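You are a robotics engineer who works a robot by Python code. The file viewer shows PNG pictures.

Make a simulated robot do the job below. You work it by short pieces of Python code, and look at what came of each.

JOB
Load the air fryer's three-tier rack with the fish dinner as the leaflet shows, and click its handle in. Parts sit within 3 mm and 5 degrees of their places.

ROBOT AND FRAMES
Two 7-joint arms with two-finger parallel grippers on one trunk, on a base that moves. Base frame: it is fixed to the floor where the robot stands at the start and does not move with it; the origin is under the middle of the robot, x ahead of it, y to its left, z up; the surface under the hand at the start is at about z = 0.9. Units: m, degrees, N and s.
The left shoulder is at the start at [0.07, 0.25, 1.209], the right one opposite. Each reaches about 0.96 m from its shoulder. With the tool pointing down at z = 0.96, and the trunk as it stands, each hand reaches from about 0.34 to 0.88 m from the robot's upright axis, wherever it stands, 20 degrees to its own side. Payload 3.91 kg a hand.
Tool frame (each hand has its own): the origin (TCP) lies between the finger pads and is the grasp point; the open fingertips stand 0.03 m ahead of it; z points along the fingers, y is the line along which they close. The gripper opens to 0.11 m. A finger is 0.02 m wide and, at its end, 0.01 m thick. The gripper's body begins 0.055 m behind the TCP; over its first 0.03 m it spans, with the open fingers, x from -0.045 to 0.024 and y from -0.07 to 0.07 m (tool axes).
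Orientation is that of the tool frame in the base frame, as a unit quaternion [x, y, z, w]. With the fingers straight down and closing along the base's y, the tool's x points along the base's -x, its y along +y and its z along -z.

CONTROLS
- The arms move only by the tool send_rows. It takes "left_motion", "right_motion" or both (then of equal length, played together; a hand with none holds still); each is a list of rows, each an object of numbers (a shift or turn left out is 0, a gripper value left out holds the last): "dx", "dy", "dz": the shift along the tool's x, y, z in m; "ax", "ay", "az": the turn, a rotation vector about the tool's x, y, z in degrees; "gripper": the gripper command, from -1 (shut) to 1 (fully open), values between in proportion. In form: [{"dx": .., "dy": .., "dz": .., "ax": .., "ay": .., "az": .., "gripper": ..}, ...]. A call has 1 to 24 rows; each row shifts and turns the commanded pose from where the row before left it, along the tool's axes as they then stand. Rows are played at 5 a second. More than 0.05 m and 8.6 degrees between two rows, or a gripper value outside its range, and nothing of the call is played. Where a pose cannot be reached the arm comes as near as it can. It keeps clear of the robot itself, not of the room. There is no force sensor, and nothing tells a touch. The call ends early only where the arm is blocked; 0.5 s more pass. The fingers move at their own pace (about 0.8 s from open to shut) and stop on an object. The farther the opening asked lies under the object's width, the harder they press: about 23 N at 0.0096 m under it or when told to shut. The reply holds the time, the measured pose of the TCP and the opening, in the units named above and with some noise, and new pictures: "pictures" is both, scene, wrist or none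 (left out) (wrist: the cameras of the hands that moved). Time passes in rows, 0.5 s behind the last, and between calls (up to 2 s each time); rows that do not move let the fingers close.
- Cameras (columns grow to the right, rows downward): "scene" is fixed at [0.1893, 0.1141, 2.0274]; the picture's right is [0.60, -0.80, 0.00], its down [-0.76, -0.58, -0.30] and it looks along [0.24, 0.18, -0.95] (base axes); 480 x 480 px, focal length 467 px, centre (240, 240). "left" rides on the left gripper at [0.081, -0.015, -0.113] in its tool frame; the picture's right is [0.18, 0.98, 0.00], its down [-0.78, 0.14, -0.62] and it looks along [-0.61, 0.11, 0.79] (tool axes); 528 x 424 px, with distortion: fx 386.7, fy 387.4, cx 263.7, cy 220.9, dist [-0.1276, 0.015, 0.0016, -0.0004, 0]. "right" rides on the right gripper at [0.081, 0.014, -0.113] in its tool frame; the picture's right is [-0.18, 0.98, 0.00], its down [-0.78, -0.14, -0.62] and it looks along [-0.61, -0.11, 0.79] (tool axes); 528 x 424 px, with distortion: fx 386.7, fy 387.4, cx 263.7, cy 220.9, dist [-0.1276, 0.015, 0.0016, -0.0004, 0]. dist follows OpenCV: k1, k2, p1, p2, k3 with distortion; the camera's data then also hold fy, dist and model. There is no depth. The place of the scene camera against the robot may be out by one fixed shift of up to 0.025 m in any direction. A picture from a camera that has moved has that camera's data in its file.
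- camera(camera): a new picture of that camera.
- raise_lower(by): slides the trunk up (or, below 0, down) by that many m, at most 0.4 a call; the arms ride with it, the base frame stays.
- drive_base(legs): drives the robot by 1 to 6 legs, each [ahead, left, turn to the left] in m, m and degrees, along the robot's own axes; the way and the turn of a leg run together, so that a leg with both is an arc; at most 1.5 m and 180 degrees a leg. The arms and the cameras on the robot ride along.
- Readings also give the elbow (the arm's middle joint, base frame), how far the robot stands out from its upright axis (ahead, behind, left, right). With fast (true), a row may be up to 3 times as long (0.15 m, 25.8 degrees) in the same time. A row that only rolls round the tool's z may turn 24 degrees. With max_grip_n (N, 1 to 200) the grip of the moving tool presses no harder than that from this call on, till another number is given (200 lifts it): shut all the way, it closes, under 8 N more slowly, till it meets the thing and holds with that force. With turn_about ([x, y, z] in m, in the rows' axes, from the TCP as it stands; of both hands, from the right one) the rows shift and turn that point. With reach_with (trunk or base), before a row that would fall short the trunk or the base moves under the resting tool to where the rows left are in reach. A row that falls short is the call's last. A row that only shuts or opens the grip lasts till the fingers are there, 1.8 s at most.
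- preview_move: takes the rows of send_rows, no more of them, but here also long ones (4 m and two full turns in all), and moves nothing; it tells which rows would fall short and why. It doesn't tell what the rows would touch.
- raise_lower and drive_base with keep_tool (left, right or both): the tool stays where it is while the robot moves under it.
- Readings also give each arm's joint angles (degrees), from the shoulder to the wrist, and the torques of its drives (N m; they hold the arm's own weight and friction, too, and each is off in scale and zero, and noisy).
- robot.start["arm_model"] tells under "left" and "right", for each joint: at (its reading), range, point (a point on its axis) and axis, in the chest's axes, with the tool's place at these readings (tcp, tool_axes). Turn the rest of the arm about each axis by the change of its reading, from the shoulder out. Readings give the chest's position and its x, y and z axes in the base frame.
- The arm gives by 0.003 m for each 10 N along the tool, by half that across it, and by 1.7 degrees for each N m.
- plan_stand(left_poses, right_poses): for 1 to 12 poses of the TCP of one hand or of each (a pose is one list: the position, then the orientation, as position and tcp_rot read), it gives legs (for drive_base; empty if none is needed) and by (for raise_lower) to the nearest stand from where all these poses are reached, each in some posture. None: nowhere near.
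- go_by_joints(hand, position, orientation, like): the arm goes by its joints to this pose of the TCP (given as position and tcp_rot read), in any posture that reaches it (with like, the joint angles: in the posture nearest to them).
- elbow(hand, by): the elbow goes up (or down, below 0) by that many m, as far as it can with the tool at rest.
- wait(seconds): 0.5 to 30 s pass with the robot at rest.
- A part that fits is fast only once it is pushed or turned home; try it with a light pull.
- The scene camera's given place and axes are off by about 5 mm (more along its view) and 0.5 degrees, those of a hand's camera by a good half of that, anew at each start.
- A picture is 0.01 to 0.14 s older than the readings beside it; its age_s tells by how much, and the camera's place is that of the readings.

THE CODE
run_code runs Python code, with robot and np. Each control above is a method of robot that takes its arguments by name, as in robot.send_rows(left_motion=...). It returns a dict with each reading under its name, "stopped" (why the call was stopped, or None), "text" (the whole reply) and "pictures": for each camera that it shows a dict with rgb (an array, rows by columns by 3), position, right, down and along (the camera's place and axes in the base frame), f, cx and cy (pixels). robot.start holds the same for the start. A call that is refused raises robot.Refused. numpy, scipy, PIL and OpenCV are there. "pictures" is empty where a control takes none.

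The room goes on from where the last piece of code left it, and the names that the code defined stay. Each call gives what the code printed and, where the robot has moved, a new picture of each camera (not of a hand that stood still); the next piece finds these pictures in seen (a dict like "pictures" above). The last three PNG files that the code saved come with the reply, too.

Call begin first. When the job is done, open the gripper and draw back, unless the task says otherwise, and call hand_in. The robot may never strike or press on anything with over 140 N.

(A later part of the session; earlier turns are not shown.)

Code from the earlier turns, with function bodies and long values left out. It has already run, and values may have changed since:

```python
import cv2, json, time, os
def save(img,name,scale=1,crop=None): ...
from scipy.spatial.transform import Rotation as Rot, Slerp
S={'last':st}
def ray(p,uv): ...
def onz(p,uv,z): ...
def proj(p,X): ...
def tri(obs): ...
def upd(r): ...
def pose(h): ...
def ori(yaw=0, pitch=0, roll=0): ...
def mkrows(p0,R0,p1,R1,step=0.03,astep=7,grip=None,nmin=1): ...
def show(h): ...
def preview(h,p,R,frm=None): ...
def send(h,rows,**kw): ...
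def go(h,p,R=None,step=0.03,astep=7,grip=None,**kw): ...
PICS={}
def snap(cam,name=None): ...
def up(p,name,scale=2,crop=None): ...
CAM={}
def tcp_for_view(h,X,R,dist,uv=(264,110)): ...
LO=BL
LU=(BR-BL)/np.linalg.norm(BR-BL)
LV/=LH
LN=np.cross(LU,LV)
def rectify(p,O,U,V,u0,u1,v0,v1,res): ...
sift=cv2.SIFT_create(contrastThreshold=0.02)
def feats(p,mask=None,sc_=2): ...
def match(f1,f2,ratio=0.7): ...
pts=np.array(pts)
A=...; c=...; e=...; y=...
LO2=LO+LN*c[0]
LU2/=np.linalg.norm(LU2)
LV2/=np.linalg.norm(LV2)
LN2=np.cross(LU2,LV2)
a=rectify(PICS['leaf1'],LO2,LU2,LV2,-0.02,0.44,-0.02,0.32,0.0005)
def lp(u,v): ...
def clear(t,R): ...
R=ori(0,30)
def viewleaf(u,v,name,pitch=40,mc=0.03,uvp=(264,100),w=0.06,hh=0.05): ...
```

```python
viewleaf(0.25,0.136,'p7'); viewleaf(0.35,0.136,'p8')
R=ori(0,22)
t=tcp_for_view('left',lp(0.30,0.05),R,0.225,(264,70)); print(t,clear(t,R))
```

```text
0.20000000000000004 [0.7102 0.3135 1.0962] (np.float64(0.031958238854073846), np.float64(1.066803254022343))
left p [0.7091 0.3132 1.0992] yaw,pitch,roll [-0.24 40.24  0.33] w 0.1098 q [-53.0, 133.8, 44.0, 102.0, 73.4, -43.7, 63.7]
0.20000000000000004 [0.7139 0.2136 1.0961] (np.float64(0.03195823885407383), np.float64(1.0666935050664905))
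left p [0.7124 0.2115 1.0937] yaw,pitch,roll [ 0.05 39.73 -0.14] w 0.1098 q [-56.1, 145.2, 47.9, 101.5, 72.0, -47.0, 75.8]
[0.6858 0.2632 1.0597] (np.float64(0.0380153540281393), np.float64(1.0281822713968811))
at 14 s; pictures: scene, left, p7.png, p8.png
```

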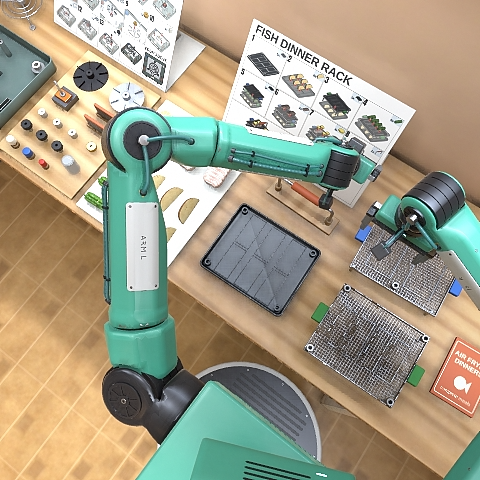

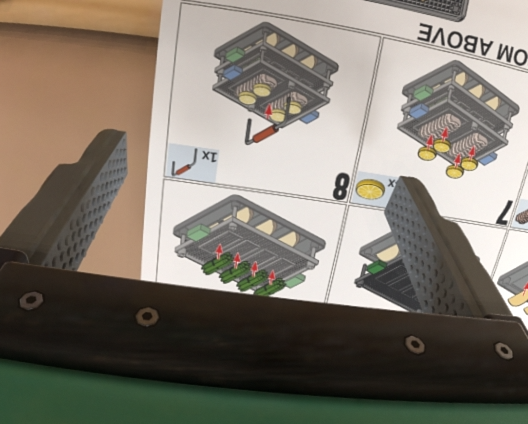

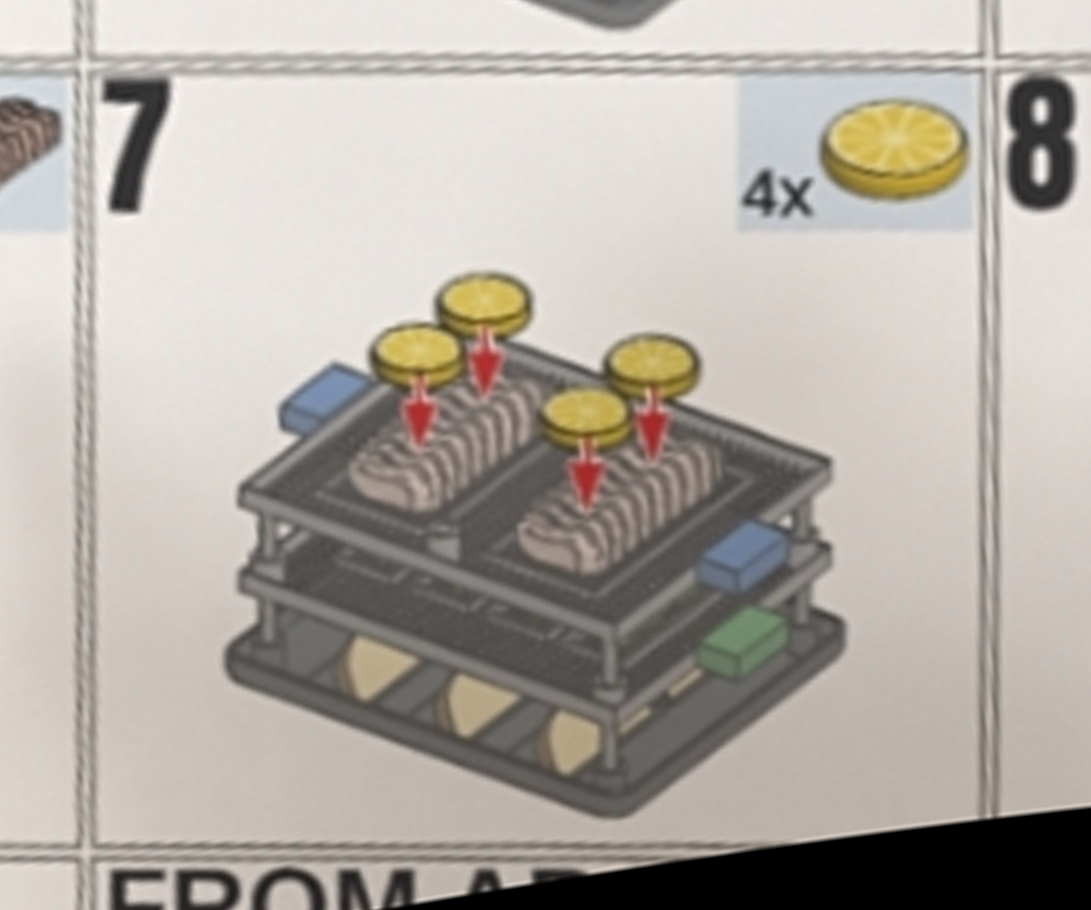

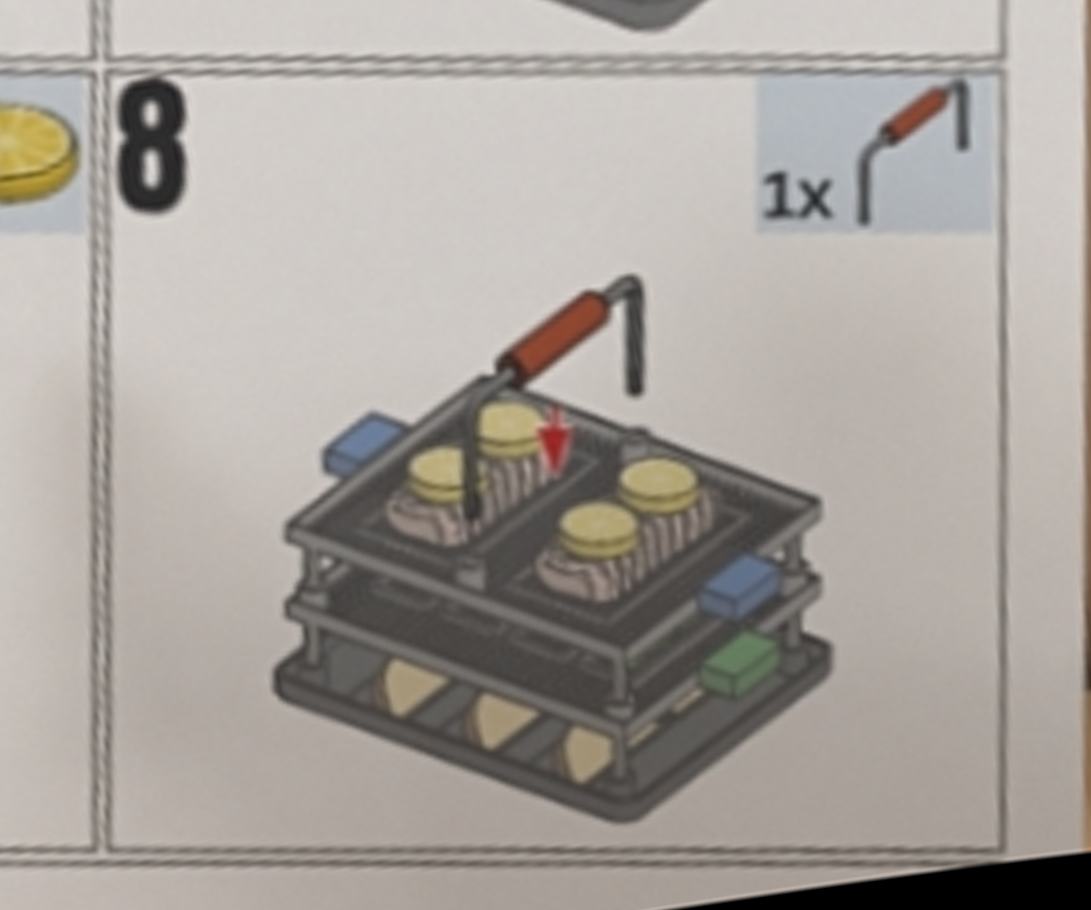

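```python
go('left',t,R); show('left')
p=snap('left','pa'); save(rectify(p,LO2,LU2,LV2,0.24,0.36,0.0,0.1,0.0001),'pa.png')
t=tcp_for_view('left',lp(0.10,0.05),R,0.225,(264,70)); print(t,clear(t,R))
go('left',t,R); show('left')
p=snap('left','pf'); save(rectify(p,LO2,LU2,LV2,0.04,0.16,0.0,0.1,0.0001),'pf.png')
```

```text
left p [0.6872 0.2642 1.0597] yaw,pitch,roll [-0.07 22.01 -0.22] w 0.1098 q [-57.5, 141.1, 47.2, 96.9, 94.8, -53.0, 53.1]
[0.6784 0.4631 1.06  ] (np.float64(0.03801535402813943), np.float64(1.0284017693085863))
left p [0.6777 0.4641 1.0601] yaw,pitch,roll [ 0.27 21.68 -0.17] w 0.1098 q [-52.9, 123.4, 40.5, 89.8, 100.2, -53.7, 26.5]
at 17 s; pictures: scene, left, pa.png, pf.png
```

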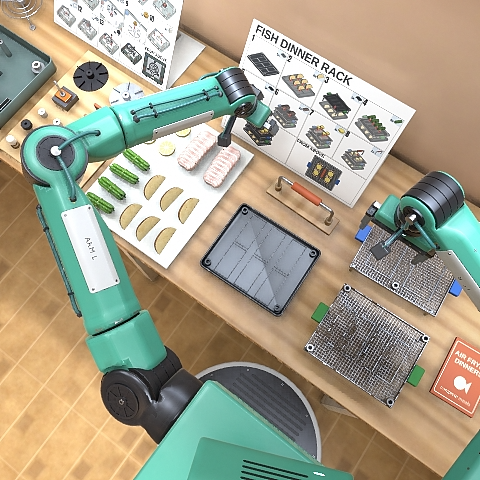

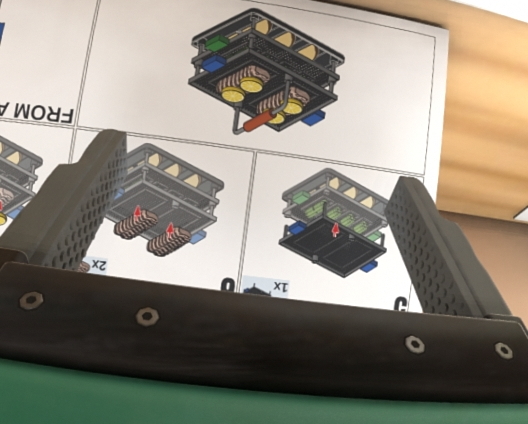

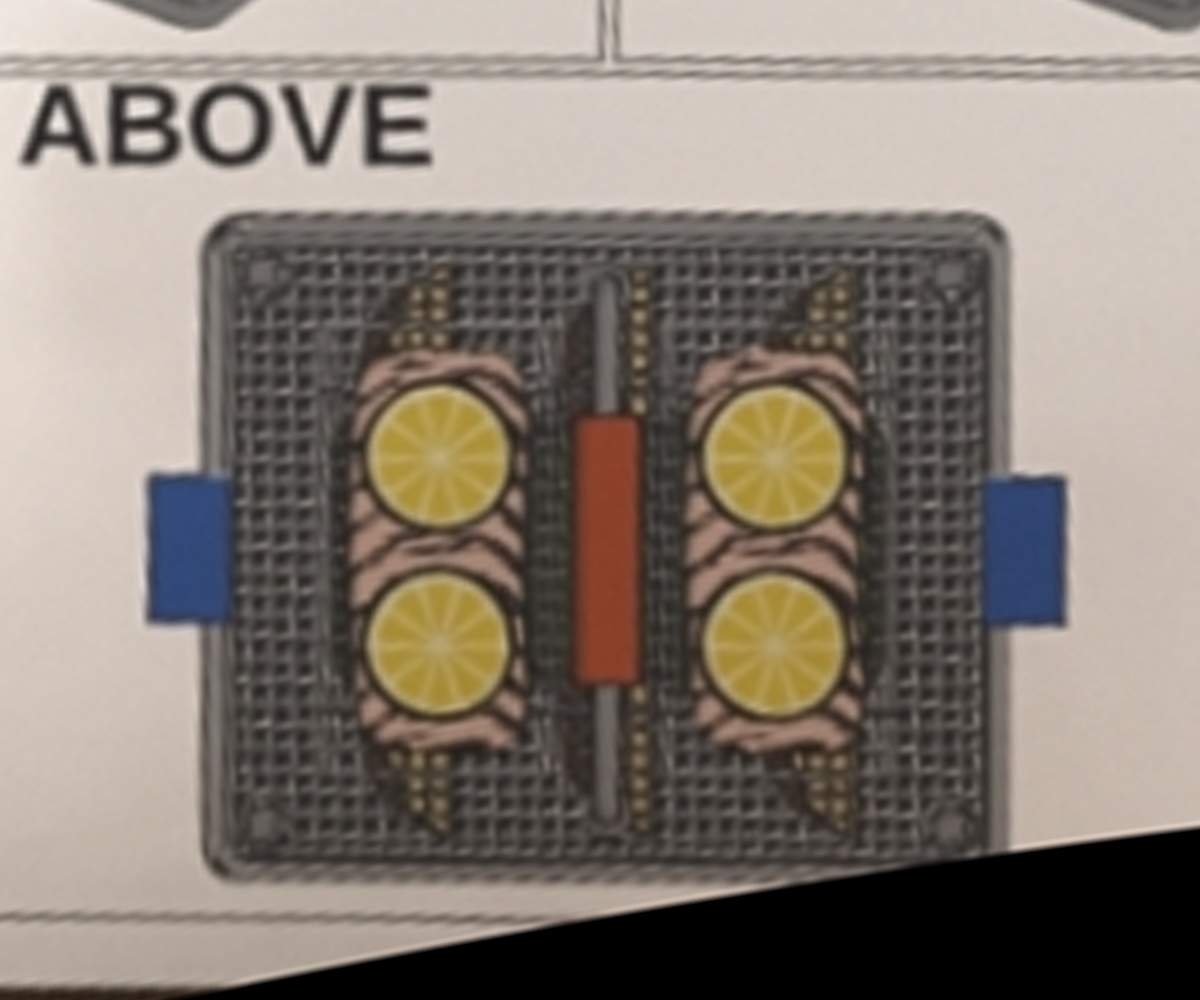

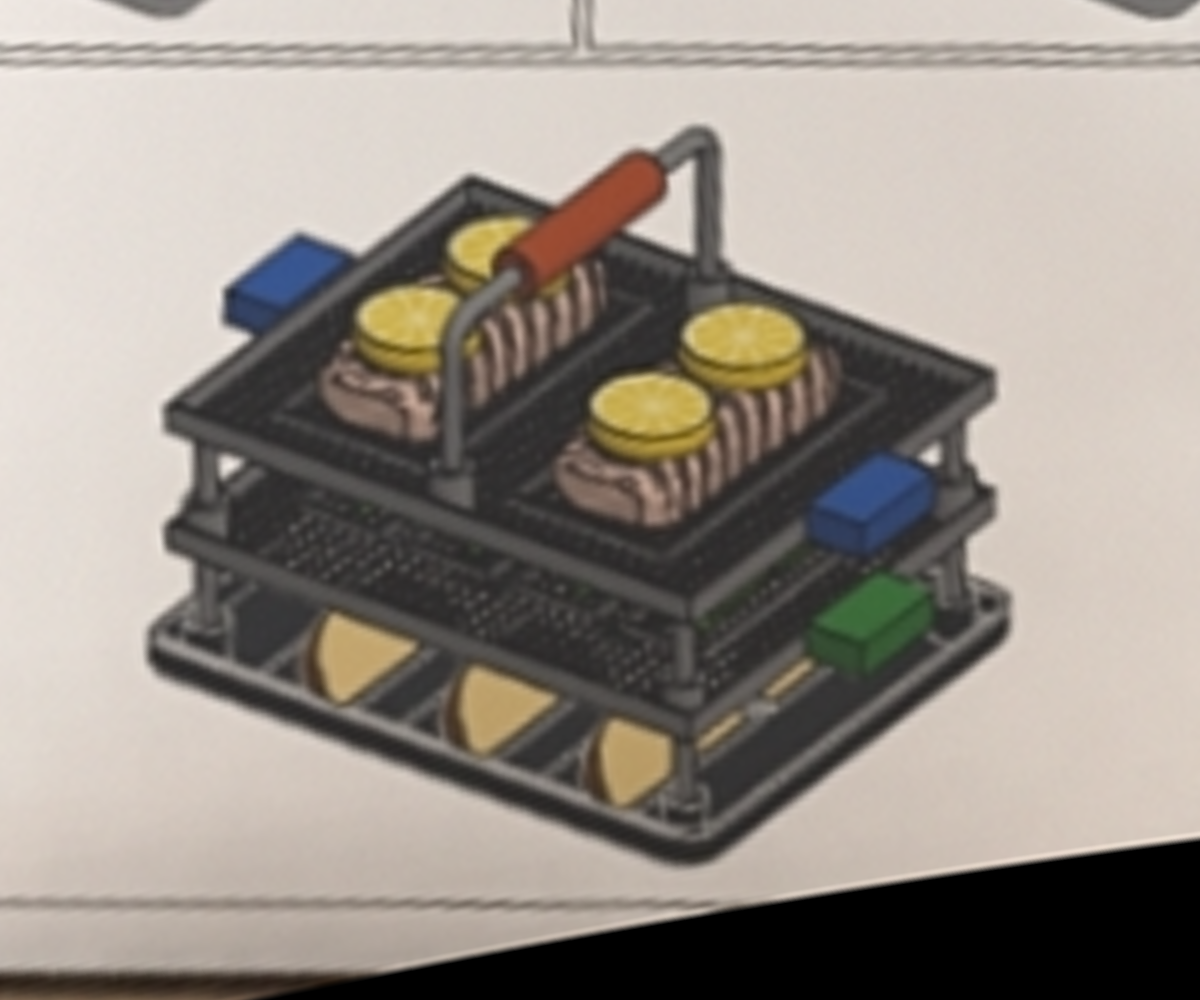

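```python
go('left',[0.60,0.46,1.10],ori(0,10)); 
go('left',[0.52,0.52,1.08],ori(0,-15)); show('left')
for i in range(8):
    r=upd(robot.camera(camera='left')); p=r['pictures']['left']
    print(r.get('time_s'),r.get('left_position'),r.get('left_tcp_rot'),p['position'],p['along'],p['right'],p['age_s'])
print(r['text'])
for i in range(4):
    r=send('left',[dict(dx=0)]); print(r['time_s'],r['left_position'],r['left_tcp_rot'])
```

```text
left p [0.5193 0.5209 1.0805] yaw,pitch,roll [ -0.15 -14.82  -0.25] w 0.1098 q [-42.6, 116.3, 33.8, 92.0, 113.2, -92.1, 16.0]
None None None [0.4688 0.5074 1.2102] [ 0.3829  0.1074 -0.9176] [-0.1725  0.984   0.0432] 0.038
None None None [0.4688 0.5074 1.2102] [ 0.3829  0.1074 -0.9176] [-0.1725  0.984   0.0432] 0.038
None None None [0.4688 0.5074 1.2102] [ 0.3829  0.1074 -0.9176] [-0.1725  0.984   0.0432] 0.038
None None None [0.4688 0.5074 1.2102] [ 0.3829  0.1074 -0.9176] [-0.1725  0.984   0.0432] 0.038
None None None [0.4688 0.5074 1.2102] [ 0.3829  0.1074 -0.9176] [-0.1725  0.984   0.0432] 0.038
None None None [0.4688 0.5074 1.2102] [ 0.3829  0.1074 -0.9176] [-0.1725  0.984   0.0432] 0.038
None None None [0.4688 0.5074 1.2102] [ 0.3829  0.1074 -0.9176] [-0.1725  0.984   0.0432] 0.038
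None None None [0.4688 0.5074 1.2102] [ 0.3829  0.1074 -0.9176] [-0.1725  0.984   0.0432] 0.038
taken
19.2 [0.5196, 0.5211, 1.0791] [0.001, 0.992, -0.001, -0.13]
19.5 [0.5196, 0.5214, 1.079] [0.0, 0.992, -0.001, -0.13]
19.8 [0.5196, 0.5213, 1.079] [0.0, 0.992, -0.001, -0.13]
20.1 [0.5197, 0.5213, 1.079] [0.0, 0.992, -0.001, -0.13]
at 20 s; pictures: scene, left
```

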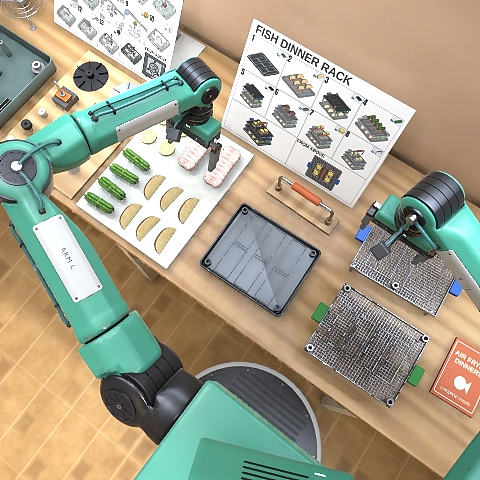

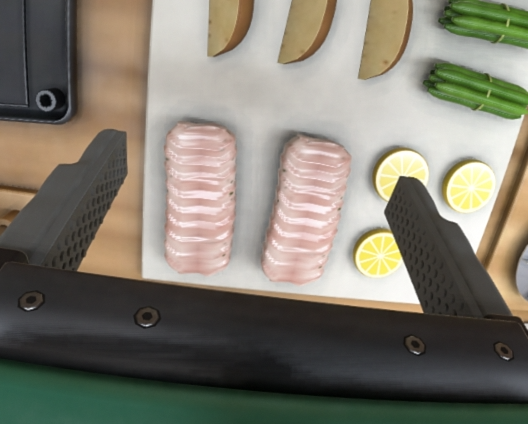

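```python
def wait(s=0.5): return upd(robot.wait(seconds=s))
def err(h,p,R):
    p0,R0=pose(h); return np.array(p)-p0, np.degrees((R*R0.inv()).as_rotvec())
def goto(h,p,R=None,step=0.03,astep=7,grip=None,fix=0,tol=0.0004,**kw):
    if R is None: R=pose(h)[1]
    r=go(h,p,R,step,astep,grip,**kw)
    if r.get('stopped'): raise RuntimeError(r['text'])
    wait(0.5)
    e,a=err(h,p,R)
    if np.linalg.norm(e)>0.006 or np.linalg.norm(a)>2: raise RuntimeError(f'off {e} {a}\n'+r['text'])
    for i in range(fix):
        if np.linalg.norm(e)<tol and np.linalg.norm(a)<0.25: break
        r=go(h,p,R,step,astep)
        if r.get('stopped'): raise RuntimeError(r['text'])
        wait(0.5); e,a=err(h,p,R)
    return e,a
def snap(cam,name=None):
    r=robot.camera(camera=cam); p=dict(r['pictures'][cam])
    if cam!='scene':
        p['hand']=cam; p['tcp']=pose(cam); p['width']=S['last'][cam+'_gripper_width']; p['q']=S['last'][cam+'_joint angles']
    if name: PICS[name]=p
    return p
views=[]
for X,yaw,pit,d in [((0.47,0.55,0.9),0,-15,0.33),((0.40,0.52,0.9),0,-15,0.28),((0.42,0.52,0.9),-45,-10,0.3),((0.42,0.52,0.9),-90,-5,0.3),((0.42,0.52,0.9),45,-10,0.3),((0.42,0.52,0.9),90,-5,0.3)]:
    R=ori(yaw,pit); t=tcp_for_view('left',X,R,d,(264,120)); views.append((t,R)); print(t)
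    preview('left',t,R)
```

```text
[0.4725 0.5393 1.0958]
every row is in reach
[0.4094 0.5129 1.0464]
every row is in reach
[0.4084 0.5195 1.0661]
every row is in reach
[0.4114 0.5423 1.0648]
every row is in reach
[0.4205 0.5084 1.0661]
every row is in reach
[0.4286 0.4977 1.0648]
every row is in reach
at 20 s; pictures: scene
```

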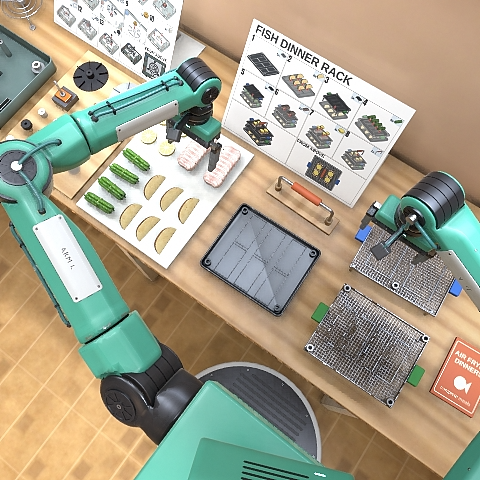

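```python
def mosaic(names,fn,cols=2,scale=1.3,crop=(0,0,528,300)):
    ims=[]
    for n in names:
        p=PICS[n] if isinstance(n,str) else n
        x0,y0,x1,y1=crop
        im=np.ascontiguousarray(p['rgb'][y0:y1,x0:x1][::-1,::-1]); im=cv2.resize(im,None,fx=scale,fy=scale,interpolation=cv2.INTER_CUBIC); ims.append(im)
    while len(ims)%cols: ims.append(np.zeros_like(ims[0]))
    save(np.vstack([np.hstack(ims[i:i+cols]) for i in range(0,len(ims),cols)]),fn)
for i,(t,R) in enumerate(views):
    print(goto('left',t,R)); show('left'); snap('left',f'c{i}')
mosaic([f'c{i}' for i in range(6)],'a.png')
```

```text
(array([ 0.0012, -0.0027, -0.0008]), array([ 0.1136,  0.1816, -0.015 ]))
left p [0.4713 0.542  1.0966] yaw,pitch,roll [ -0.02 -14.82  -0.12] w 0.1098 q [-32.8, 107.8, 30.8, 97.9, 108.6, -98.8, 16.8]
(array([-0.    ,  0.0009,  0.0025]), array([-0.2422, -0.1741, -0.0837]))
left p [0.4094 0.512  1.0439] yaw,pitch,roll [  0.15 -15.17   0.25] w 0.1098 q [-27.7, 96.6, 26.6, 111.9, 100.9, -100.5, 25.2]
(array([-0.0006, -0.0002, -0.003 ]), array([ 0.133 , -0.129 ,  0.2324]))
left p [0.409  0.5197 1.0691] yaw,pitch,roll [-45.27 -10.    -0.19] w 0.1098 q [-25.4, 91.4, 32.1, 117.2, 91.2, -104.9, -17.7]
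(array([-0.0008,  0.0008,  0.0013]), array([-0.1058, -0.0703, -0.2464]))
left p [0.4122 0.5415 1.0635] yaw,pitch,roll [-89.76  -5.11  -0.07] w 0.1098 q [-21.8, 82.7, 34.1, 117.2, 84.4, -105.8, -67.4]
(array([ 0.0023,  0.0007, -0.0002]), array([-0.4113,  0.0245,  0.1824]))
left p [0.4182 0.5077 1.0663] yaw,pitch,roll [44.87 -9.69  0.28] w 0.1098 q [-18.3, 90.3, 25.2, 112.2, 101.7, -99.9, 68.6]
(array([-0.0011, -0.    ,  0.0008]), array([0.5913, 0.0845, 0.0774]))
left p [0.4297 0.4977 1.064 ] yaw,pitch,roll [89.91 -5.59 -0.09] w 0.1098 q [-16.1, 87.8, 24.8, 115.6, 96.5, -96.2, 115.4]
at 36 s; pictures: scene, left, a.png
```

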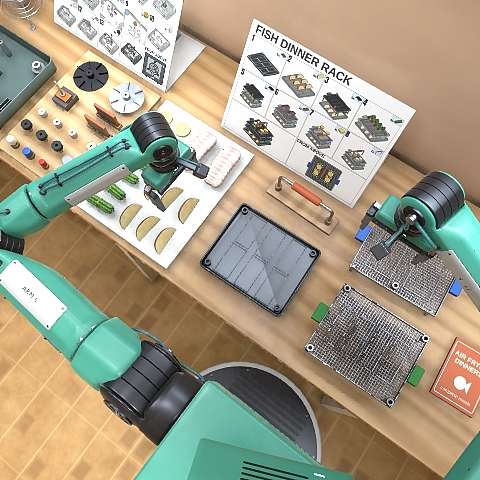

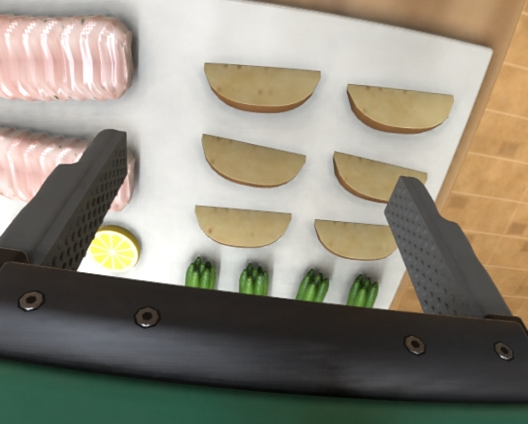

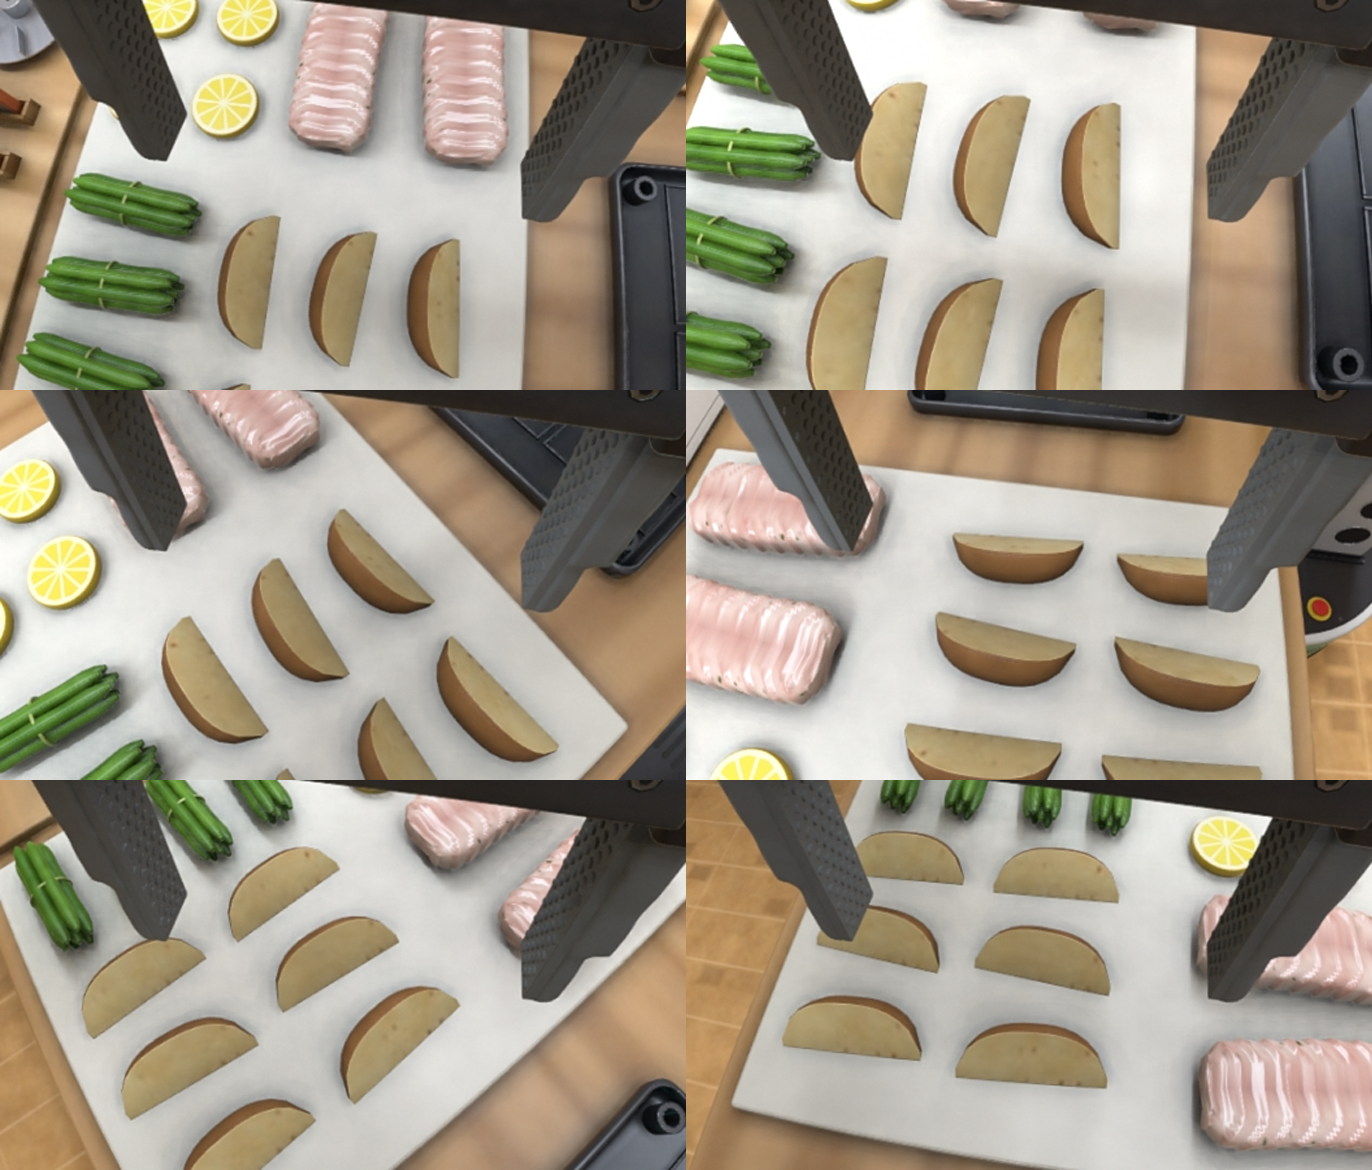

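```python
def mos2px(x,y,col,row,scale=1.3,crop=(0,0,528,300)):
    w=round((crop[2]-crop[0])*scale);h=round((crop[3]-crop[1])*scale)
    return np.array([crop[2]-1-((x-col*w+0.5)/scale-0.5),crop[3]-1-((y-row*h+0.5)/scale-0.5)])
X,e=tri([(PICS['c1'],mos2px(1119,249,1,0)),(PICS['c5'],mos2px(956,1076,1,2)),(PICS['c2'],mos2px(435,603,0,1)),(PICS['c4'],mos2px(353,1104,0,2)),(PICS['c3'],mos2px(1083,541,1,1))]);print(X,e)
X,e=tri([(PICS['c1'],mos2px(1119,103,1,0)),(PICS['c5'],mos2px(1106,1087,1,2)),(PICS['c2'],mos2px(344,508,0,1)),(PICS['c4'],mos2px(459,1004,0,2)),(PICS['c3'],mos2px(953,534,1,1))]);print(X,e)
def top(p,z,x0,x1,y0,y1,res=0.0003):
    # map view: up = +x, left = +y
    return rectify(p,np.array([0,0,z]),np.array([0,-1.,0]),np.array([1.,0,0]),-y1,-y0,x0,x1,res)
ims=[top(PICS[f'c{i}'],X[2],0.28,0.52,0.43,0.63,0.0004) for i in range(6)]
ims=[a[:600,:500] for a in ims]
save(np.vstack([np.hstack(ims[:3]),np.hstack(ims[3:])]),'a.png')
```

```text
[0.3943 0.4727 0.9215] [array([ 2.1, -1.8]), array([ 2.6, -0.2]), array([2.1, 0.5]), array([-0.8, -1.4]), array([2.1, 1.1])]
[0.4709 0.4808 0.9223] [array([ 1.1, -2. ]), array([1.1, 0.3]), array([ 2.3, -0.7]), array([-1.1, -1.3]), array([1.5, 2.2])]
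at 36 s; pictures: a.png
```

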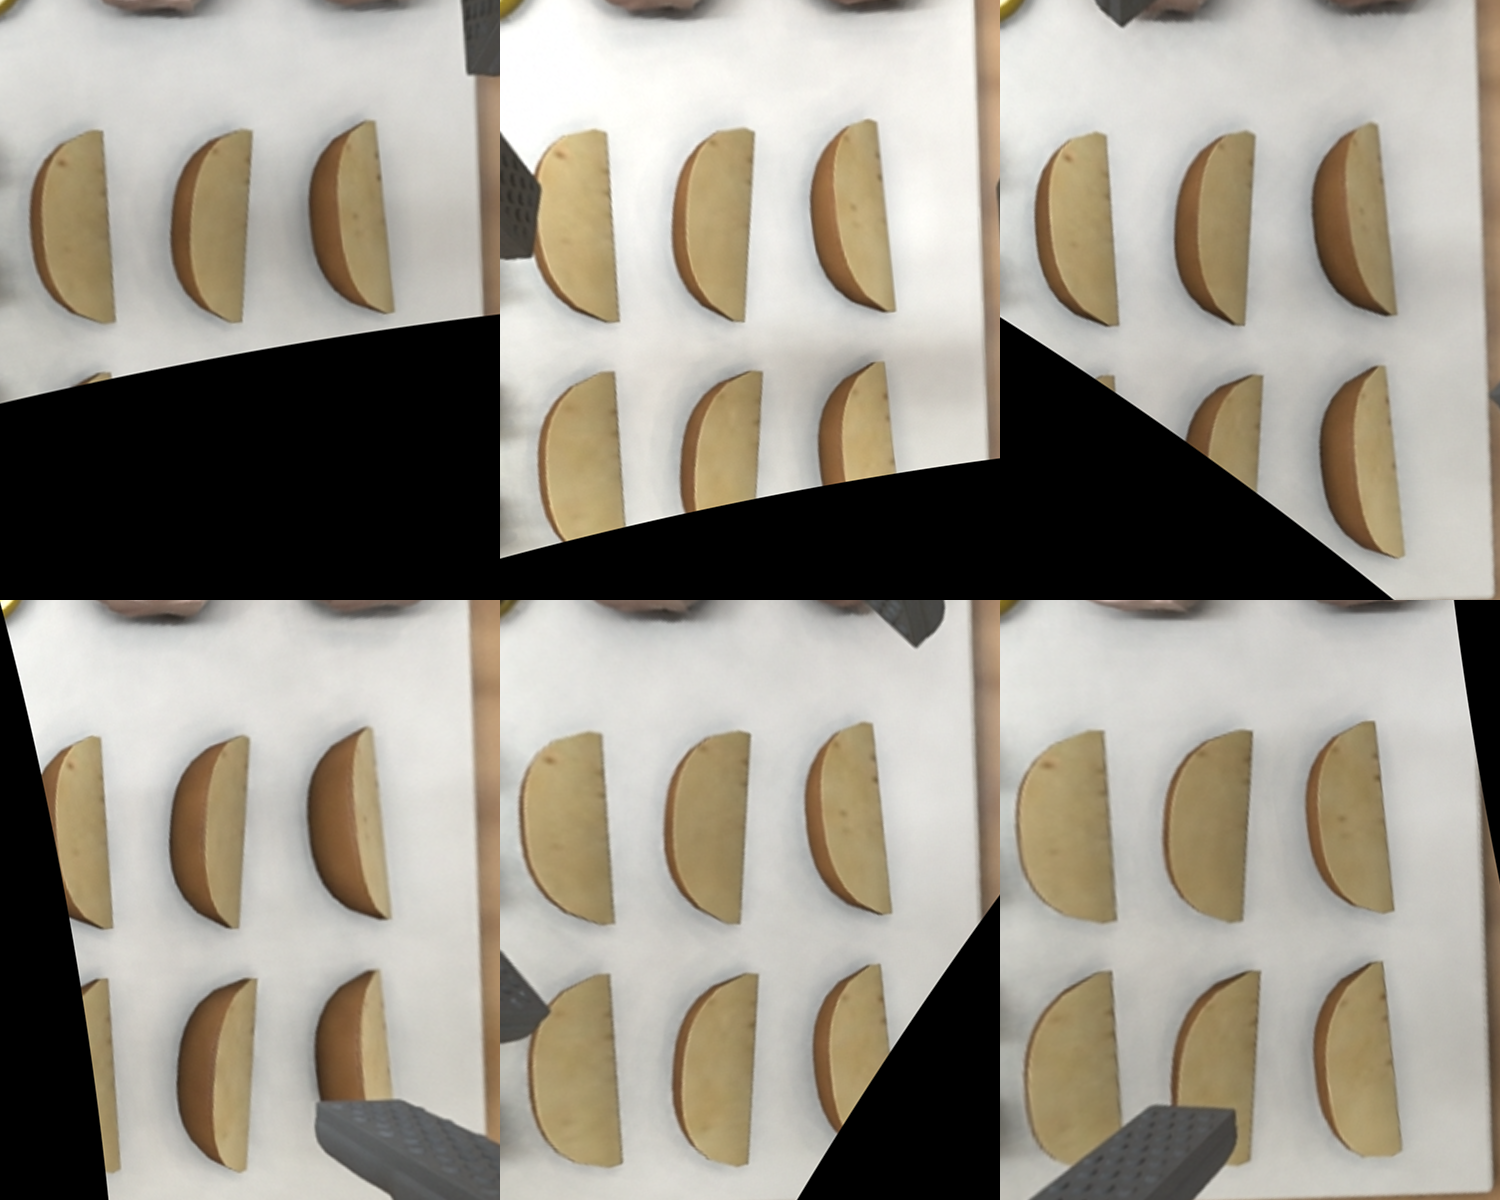

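```python
from scipy.optimize import least_squares
from scipy import ndimage as ndi
def sample(p,X):
    m=proj(p,X.reshape(-1,3)).astype(np.float32)
    img=p['rgb'].astype(np.float32)
    out=np.stack([ndi.map_coordinates(img[...,c],[m[:,1],m[:,0]],order=1,cval=np.nan) for c in range(3)],-1)
    return out.reshape(X.shape[:-1]+(3,))
def wedge_corners(p,c0,z,yaw0=0):
    # c0: mid of straight edge (x,y). returns two ends (3D on plane z)
    res=0.0001
    c=np.array([c0[0],c0[1],z]); a=np.radians(yaw0)
    for it in range(3):
        U=np.array([np.cos(a),np.sin(a),0]);V=np.array([-np.sin(a),np.cos(a),0])
        us=np.linspace(-0.03,0.03,31); vs=np.arange(-0.006,0.006,res) if it==0 else np.arange(-0.003,0.003,res)
        im=sample(p,c+us[:,None,None]*U+vs[None,:,None]*V)
        if np.isnan(im).any(): return None
        b=im[...,2]
        g=-ndi.gaussian_filter1d(b,3,axis=1,order=1,mode='nearest')
        k=g.argmax(1); v=vs[k]
        f=np.polyfit(us,v,1); r=v-np.polyval(f,us)
        if it==2 and r.std()>0.0003: return None
        c=c+V*f[1]; a+=np.arctan(f[0])
    U=np.array([np.cos(a),np.sin(a),0]);V=np.array([-np.sin(a),np.cos(a),0])
    ends=[]
    for s in (-1,1):
        us=s*np.arange(0.033,0.045,res); vs=np.linspace(0.0008,0.0018,5)
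        im=sample(p,c+us[:,None,None]*U+vs[None,:,None]*V)
        if np.isnan(im).any(): return None
        b=im[...,2].mean(1); g=ndi.gaussian_filter1d(b,3,order=1,mode='nearest')
        if b[-10:].mean()<150: return None
        ends.append(c+U*us[g.argmax()])
    return np.array(ends)
W0=[(0.4295,0.587,3),(0.4297,0.5315,-3),(0.433,0.4765,6),(0.3325,0.583,3),(0.3325,0.528,-3),(0.336,0.4737,6)]
OBS=[]
for i in range(6):
    p=PICS[f'c{i}']
    for j,w in enumerate(W0):
        e=wedge_corners(p,w[:2],0.922,w[2])
        if e is None: continue
        print(i,j,e[:,:2].ravel(),round(np.linalg.norm(e[1]-e[0]),4))
        for k in range(2): OBS.append((f'c{i}',2*j+k,proj(p,e[k])[0]))
def camR(p): return np.c_[p['right'],p['down'],p['along']]
def corr(p,x):
    q=dict(p); Rm=camR(p); q['position']=p['position']+Rm@x[:3]
    Rn=Rm@Rot.from_rotvec(x[3:6]).as_matrix(); q['right'],q['down'],q['along']=Rn.T
    return q
def ba(OBS,P0,prior=(0.003,0.005),sig=0.5):
    def f(x):
        P=x[6:].reshape(-1,3); cs={n:corr(PICS[n],x[:6]) for n in set(o[0] for o in OBS)}
        return np.r_[np.concatenate([(proj(cs[n],P[j])[0]-uv)/sig for n,j,uv in OBS]),x[:3]/prior[0],x[3:6]/prior[1]]
    s=least_squares(f,np.r_[np.zeros(6),P0.ravel()],x_scale=0.001,loss='soft_l1')
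    C=np.linalg.inv(s.jac.T@s.jac)
    return s,np.sqrt(np.diag(C))
P0=np.array([tri([(PICS[n],uv) for n,j,uv in OBS if j==k])[0] for k in range(12)])
s,sd=ba(OBS,P0); print(s.x[:6],sd[:6]); print(s.x[6:].reshape(-1,3)); r=s.fun[:-6].reshape(-1,2)*0.5; print(r.std())
for i in range(6): print(i,np.mean([r[k] for k,o in enumerate(OBS) if o[0]==f'c{i}'],0))
```

```text
0 0 [0.391  0.5839 0.468  0.589 ] 0.0772
0 1 [0.391  0.5333 0.4682 0.5291] 0.0773
1 0 [0.3914 0.5824 0.4678 0.5875] 0.0766
1 1 [0.3912 0.5323 0.4679 0.5281] 0.0768
1 2 [0.3955 0.4715 0.4723 0.4796] 0.0772
2 0 [0.3899 0.5824 0.4668 0.5877] 0.0771
2 1 [0.3898 0.5321 0.4668 0.5279] 0.0771
2 2 [0.3942 0.4711 0.471  0.479 ] 0.0772
2 5 [0.2974 0.468  0.3741 0.4758] 0.0771
3 0 [0.3888 0.5847 0.4656 0.5899] 0.077
3 1 [0.3886 0.5344 0.4655 0.53  ] 0.077
3 2 [0.3924 0.4732 0.4697 0.481 ] 0.0777
3 3 [0.2918 0.5818 0.3688 0.5868] 0.0772
3 4 [0.2914 0.5315 0.3687 0.5271] 0.0774
4 0 [0.3906 0.5843 0.4671 0.5896] 0.0767
4 1 [0.3905 0.534  0.4672 0.5299] 0.0768
4 2 [0.3947 0.4732 0.4712 0.4811] 0.0769
4 3 [0.2943 0.581  0.3708 0.5863] 0.0767
4 4 [0.2942 0.5308 0.3706 0.5268] 0.0765
5 0 [0.3919 0.5832 0.4683 0.5888] 0.0766
5 1 [0.3913 0.5332 0.468  0.529 ] 0.0768
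5 2 [0.3955 0.4723 0.472  0.4801] 0.0769
5 4 [0.2952 0.53   0.3717 0.526 ] 0.0767
5 5 [0.2991 0.4691 0.3758 0.477 ] 0.0771
[-0.0005 -0.0059  0.0064 -0.0036  0.0074 -0.0095] [0.0012 0.0012 0.0017 0.0044 0.0045 0.0038]
[[0.3889 0.5845 0.9103]
 [0.4665 0.5907 0.9106]
 [0.3893 0.5336 0.9106]
 [0.4671 0.5302 0.9108]
 [0.3943 0.472  0.911 ]
 [0.4719 0.4808 0.9112]
 [0.291  0.5806 0.9109]
 [0.3685 0.5867 0.9113]
 [0.2912 0.5298 0.9101]
 [0.3693 0.5263 0.9104]
 [0.2971 0.4673 0.9108]
 [0.3745 0.4762 0.9108]]
0.510604869272763
0 [-0.1144  0.4116]
1 [0.0959 0.0334]
2 [ 0.1755 -0.6155]
3 [0.0712 0.0926]
4 [-1.0452 -0.2842]
5 [0.2973 0.3582]
at 36 s; pictures: none, as the robot has not moved
```

```python
def view_R(h,d,spin,uv=(264,120)):
    d=np.array(d,float); d/=np.linalg.norm(d)
    rt=ray(CAM[h],uv)[0]
    # reference: tool y stays horizontal-left
    yb=np.cross([0,0,1],d); yb/=np.linalg.norm(yb)
    R,_=Rot.align_vectors([d,yb],[rt,[0,1,0]],weights=[1000,1])
    return Rot.from_rotvec(d*np.radians(spin))*R
def dirv(az,el): return np.array([np.cos(np.radians(el))*np.cos(np.radians(az)),np.cos(np.radians(el))*np.sin(np.radians(az)),-np.sin(np.radians(el))])
LV_=[]
prev=pose('left')
for u,v,az,el,spin,d in [(0.15,0.15,0,50,0,0.32),(0.15,0.15,0,15,0,0.32),(0.17,0.15,-30,25,0,0.32),(0.17,0.15,-20,35,60,0.3),(0.17,0.15,-10,45,100,0.3),(0.15,0.15,0,30,50,0.26),(0.15,0.15,20,35,0,0.32),(0.15,0.15,5,35,-55,0.32),(0.15,0.15,-20,45,-90,0.3),(0.18,0.15,-10,65,-30,0.36),(0.18,0.15,0,45,0,0.42)]:
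    R=view_R('left',dirv(az,el),spin); t=tcp_for_view('left',lp(u,v),R,d,(264,120)); LV_.append((t,R))
    print(t,R.apply([0,0,1]),np.round(clear(t,R),3),'cam',t+R.apply(CAM['left']['position']),end=' ')
    preview('left',t,R)
```

```text
[0.6569 0.4166 1.2042] [ 0.2923 -0.0663 -0.954 ] [0.127 1.169] cam [0.5468 0.4134 1.2896] every row is in reach
[0.5826 0.4166 1.1205] [ 0.7866 -0.0663 -0.6139] [0.147 1.093] cam [0.4434 0.4134 1.1273] every row is in reach
[0.6213 0.4733 1.1489] [ 0.5454 -0.3914 -0.7411] [0.101 1.118] cam [0.5021 0.5384 1.1797] every row is in reach
[0.6284 0.4134 1.1528] [ 0.6753  0.0778 -0.7334] [0.113 1.083] cam [0.5223 0.4775 1.2165] every row is in reach
[0.6327 0.3847 1.1589] [ 0.71    0.2759 -0.648 ] [0.113 1.09 ] cam [0.5443 0.4303 1.2566] left hand would fall short: row 8, 9, 10, 11, 12 (row 8: joint 5, 7 at its end (1 is at the shoulder); short by 0.01 m and 7.0 degrees; another posture of the arm reaches the last pose; with reach_with the robot looks for a place from which the rows are in reach)
[0.656  0.3929 1.1249] [ 0.6451  0.2557 -0.7201] [0.087 1.057] cam [0.5273 0.4134 1.1745] every row is in reach
[0.6258 0.3707 1.1741] [ 0.52    0.1187 -0.8459] [0.132 1.14 ] cam [0.5062 0.3237 1.228 ] every row is in reach
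[0.6084 0.4269 1.1616] [ 0.6842 -0.2985 -0.6654] [0.15 1.09] cam [0.4914 0.3906 1.2281] every row is in reach
[0.6516 0.4815 1.1581] [ 0.5213 -0.6041 -0.6028] [0.104 1.084] cam [0.5532 0.486  1.2566] every row is in reach
[0.6848 0.4133 1.2574] [ 0.0672 -0.2678 -0.9611] [0.137 1.209] cam [0.6038 0.4098 1.3707] every row is in reach
[0.5737 0.3866 1.266 ] [ 0.3743 -0.0663 -0.9249] [0.23  1.231] cam [0.4566 0.3834 1.3414] every row is in reach
at 36 s; pictures: scene
```

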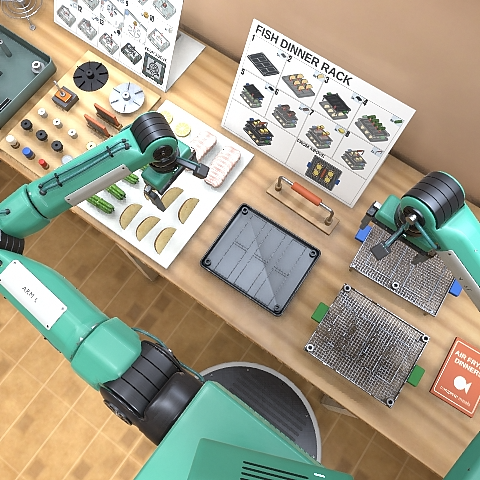

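```python
def reach(h,p,R):
    p0,R0=pose(h)
    r=robot.preview_move(**{h+'_motion':mkrows(p0,R0,p,R,0.06,10)[:24]})
    ok='every row is in reach' in r['text']
    if not ok: print(r['text'])
    return ok
names=[]
for i,(t,R) in enumerate(LV_):
    if not reach('left',t,R): continue
    print(goto('left',t,R)); snap('left',f'L{i}'); names.append(f'L{i}'); show('left')
mosaic(names,'a.png',3,0.9)
```

```text
(array([ 0.0004, -0.0028, -0.0007]), array([-0.325 ,  0.0774,  0.0902]))
left p [0.6565 0.4194 1.2049] yaw,pitch,roll [-1.87 17.2  -2.96] w 0.1098 q [-41.3, 127.4, 44.8, 87.9, 113.4, -71.1, 21.9]
(array([ 0.0018,  0.0017, -0.0008]), array([ 0.0934,  0.0133, -0.3569]))
left p [0.5808 0.4149 1.1213] yaw,pitch,roll [-2.14 52.13 -1.89] w 0.1098 q [-35.6, 99.9, 35.9, 123.8, 57.4, -45.9, 53.9]
(array([-0.0025,  0.0029,  0.0012]), array([-0.0735, -0.1628,  0.4374]))
left p [0.6238 0.4704 1.1477] yaw,pitch,roll [-32.58  41.94  -2.38] w 0.1098 q [-38.2, 105.4, 39.6, 97.5, 118.5, -49.4, -22.8]
(array([-0.0005, -0.0008, -0.0004]), array([ 0.3972,  0.0092, -0.3028]))
left p [0.6289 0.4142 1.1532] yaw,pitch,roll [-74.68   8.12  42.16] w 0.1098 q [-32.9, 118.3, 32.3, 113.0, 73.0, -49.7, -17.8]
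(array([0.0006, 0.0018, 0.0009]), array([-0.3439,  0.031 ,  0.229 ]))
left p [0.6321 0.3829 1.158 ] yaw,pitch,roll [-91.27 -24.37  44.84] w 0.1098 q [-33.0, 130.0, 28.8, 117.2, 59.6, -55.9, -29.3]
(array([-0.0007, -0.0022, -0.0013]), array([-0.3542, -0.0284, -0.1269]))
left p [0.6567 0.3951 1.1262] yaw,pitch,roll [-49.27  17.17  41.21] w 0.1098 q [-44.5, 126.1, 39.3, 110.5, 63.5, -58.8, 19.8]
(array([-0.0002, -0.0011,  0.0008]), array([ 0.0897, -0.1993, -0.0437]))
left p [0.626  0.3718 1.1733] yaw,pitch,roll [18.16 31.91 -2.82] w 0.1098 q [-42.6, 122.8, 49.0, 109.2, 84.4, -66.3, 66.7]
(array([-0.0012,  0.0016,  0.0017]), array([0.161 , 0.0384, 0.1174]))
left p [0.6096 0.4253 1.1599] yaw,pitch,roll [ 54.25  13.12 -47.01] w 0.1098 q [-43.7, 100.8, 50.6, 110.5, 94.1, -44.9, 79.4]
(array([ 0.0023, -0.0012,  0.0008]), array([ 0.082 , -0.0024, -0.1584]))
left p [0.6493 0.4827 1.1573] yaw,pitch,roll [ 52.42 -14.83 -51.49] w 0.1098 q [-54.7, 105.6, 55.1, 86.0, 139.5, -52.4, 53.9]
(array([-0.0032, -0.001 ,  0.0001]), array([0.0342, 0.0268, 0.0373]))
left p [0.688  0.4143 1.2573] yaw,pitch,roll [ 15.83  -0.5  -16.06] w 0.1098 q [-50.7, 135.5, 54.4, 63.0, 130.8, -89.9, 28.3]
(array([ 0.0036,  0.0011, -0.0021]), array([-0.0004,  0.1778,  0.0977]))
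left p [0.5701 0.3855 1.2681] yaw,pitch,roll [-1.83 22.31 -3.14] w 0.1098 q [-31.7, 118.4, 52.0, 104.0, 107.7, -78.8, 33.5]
at 64 s; pictures: scene, left, a.png
```

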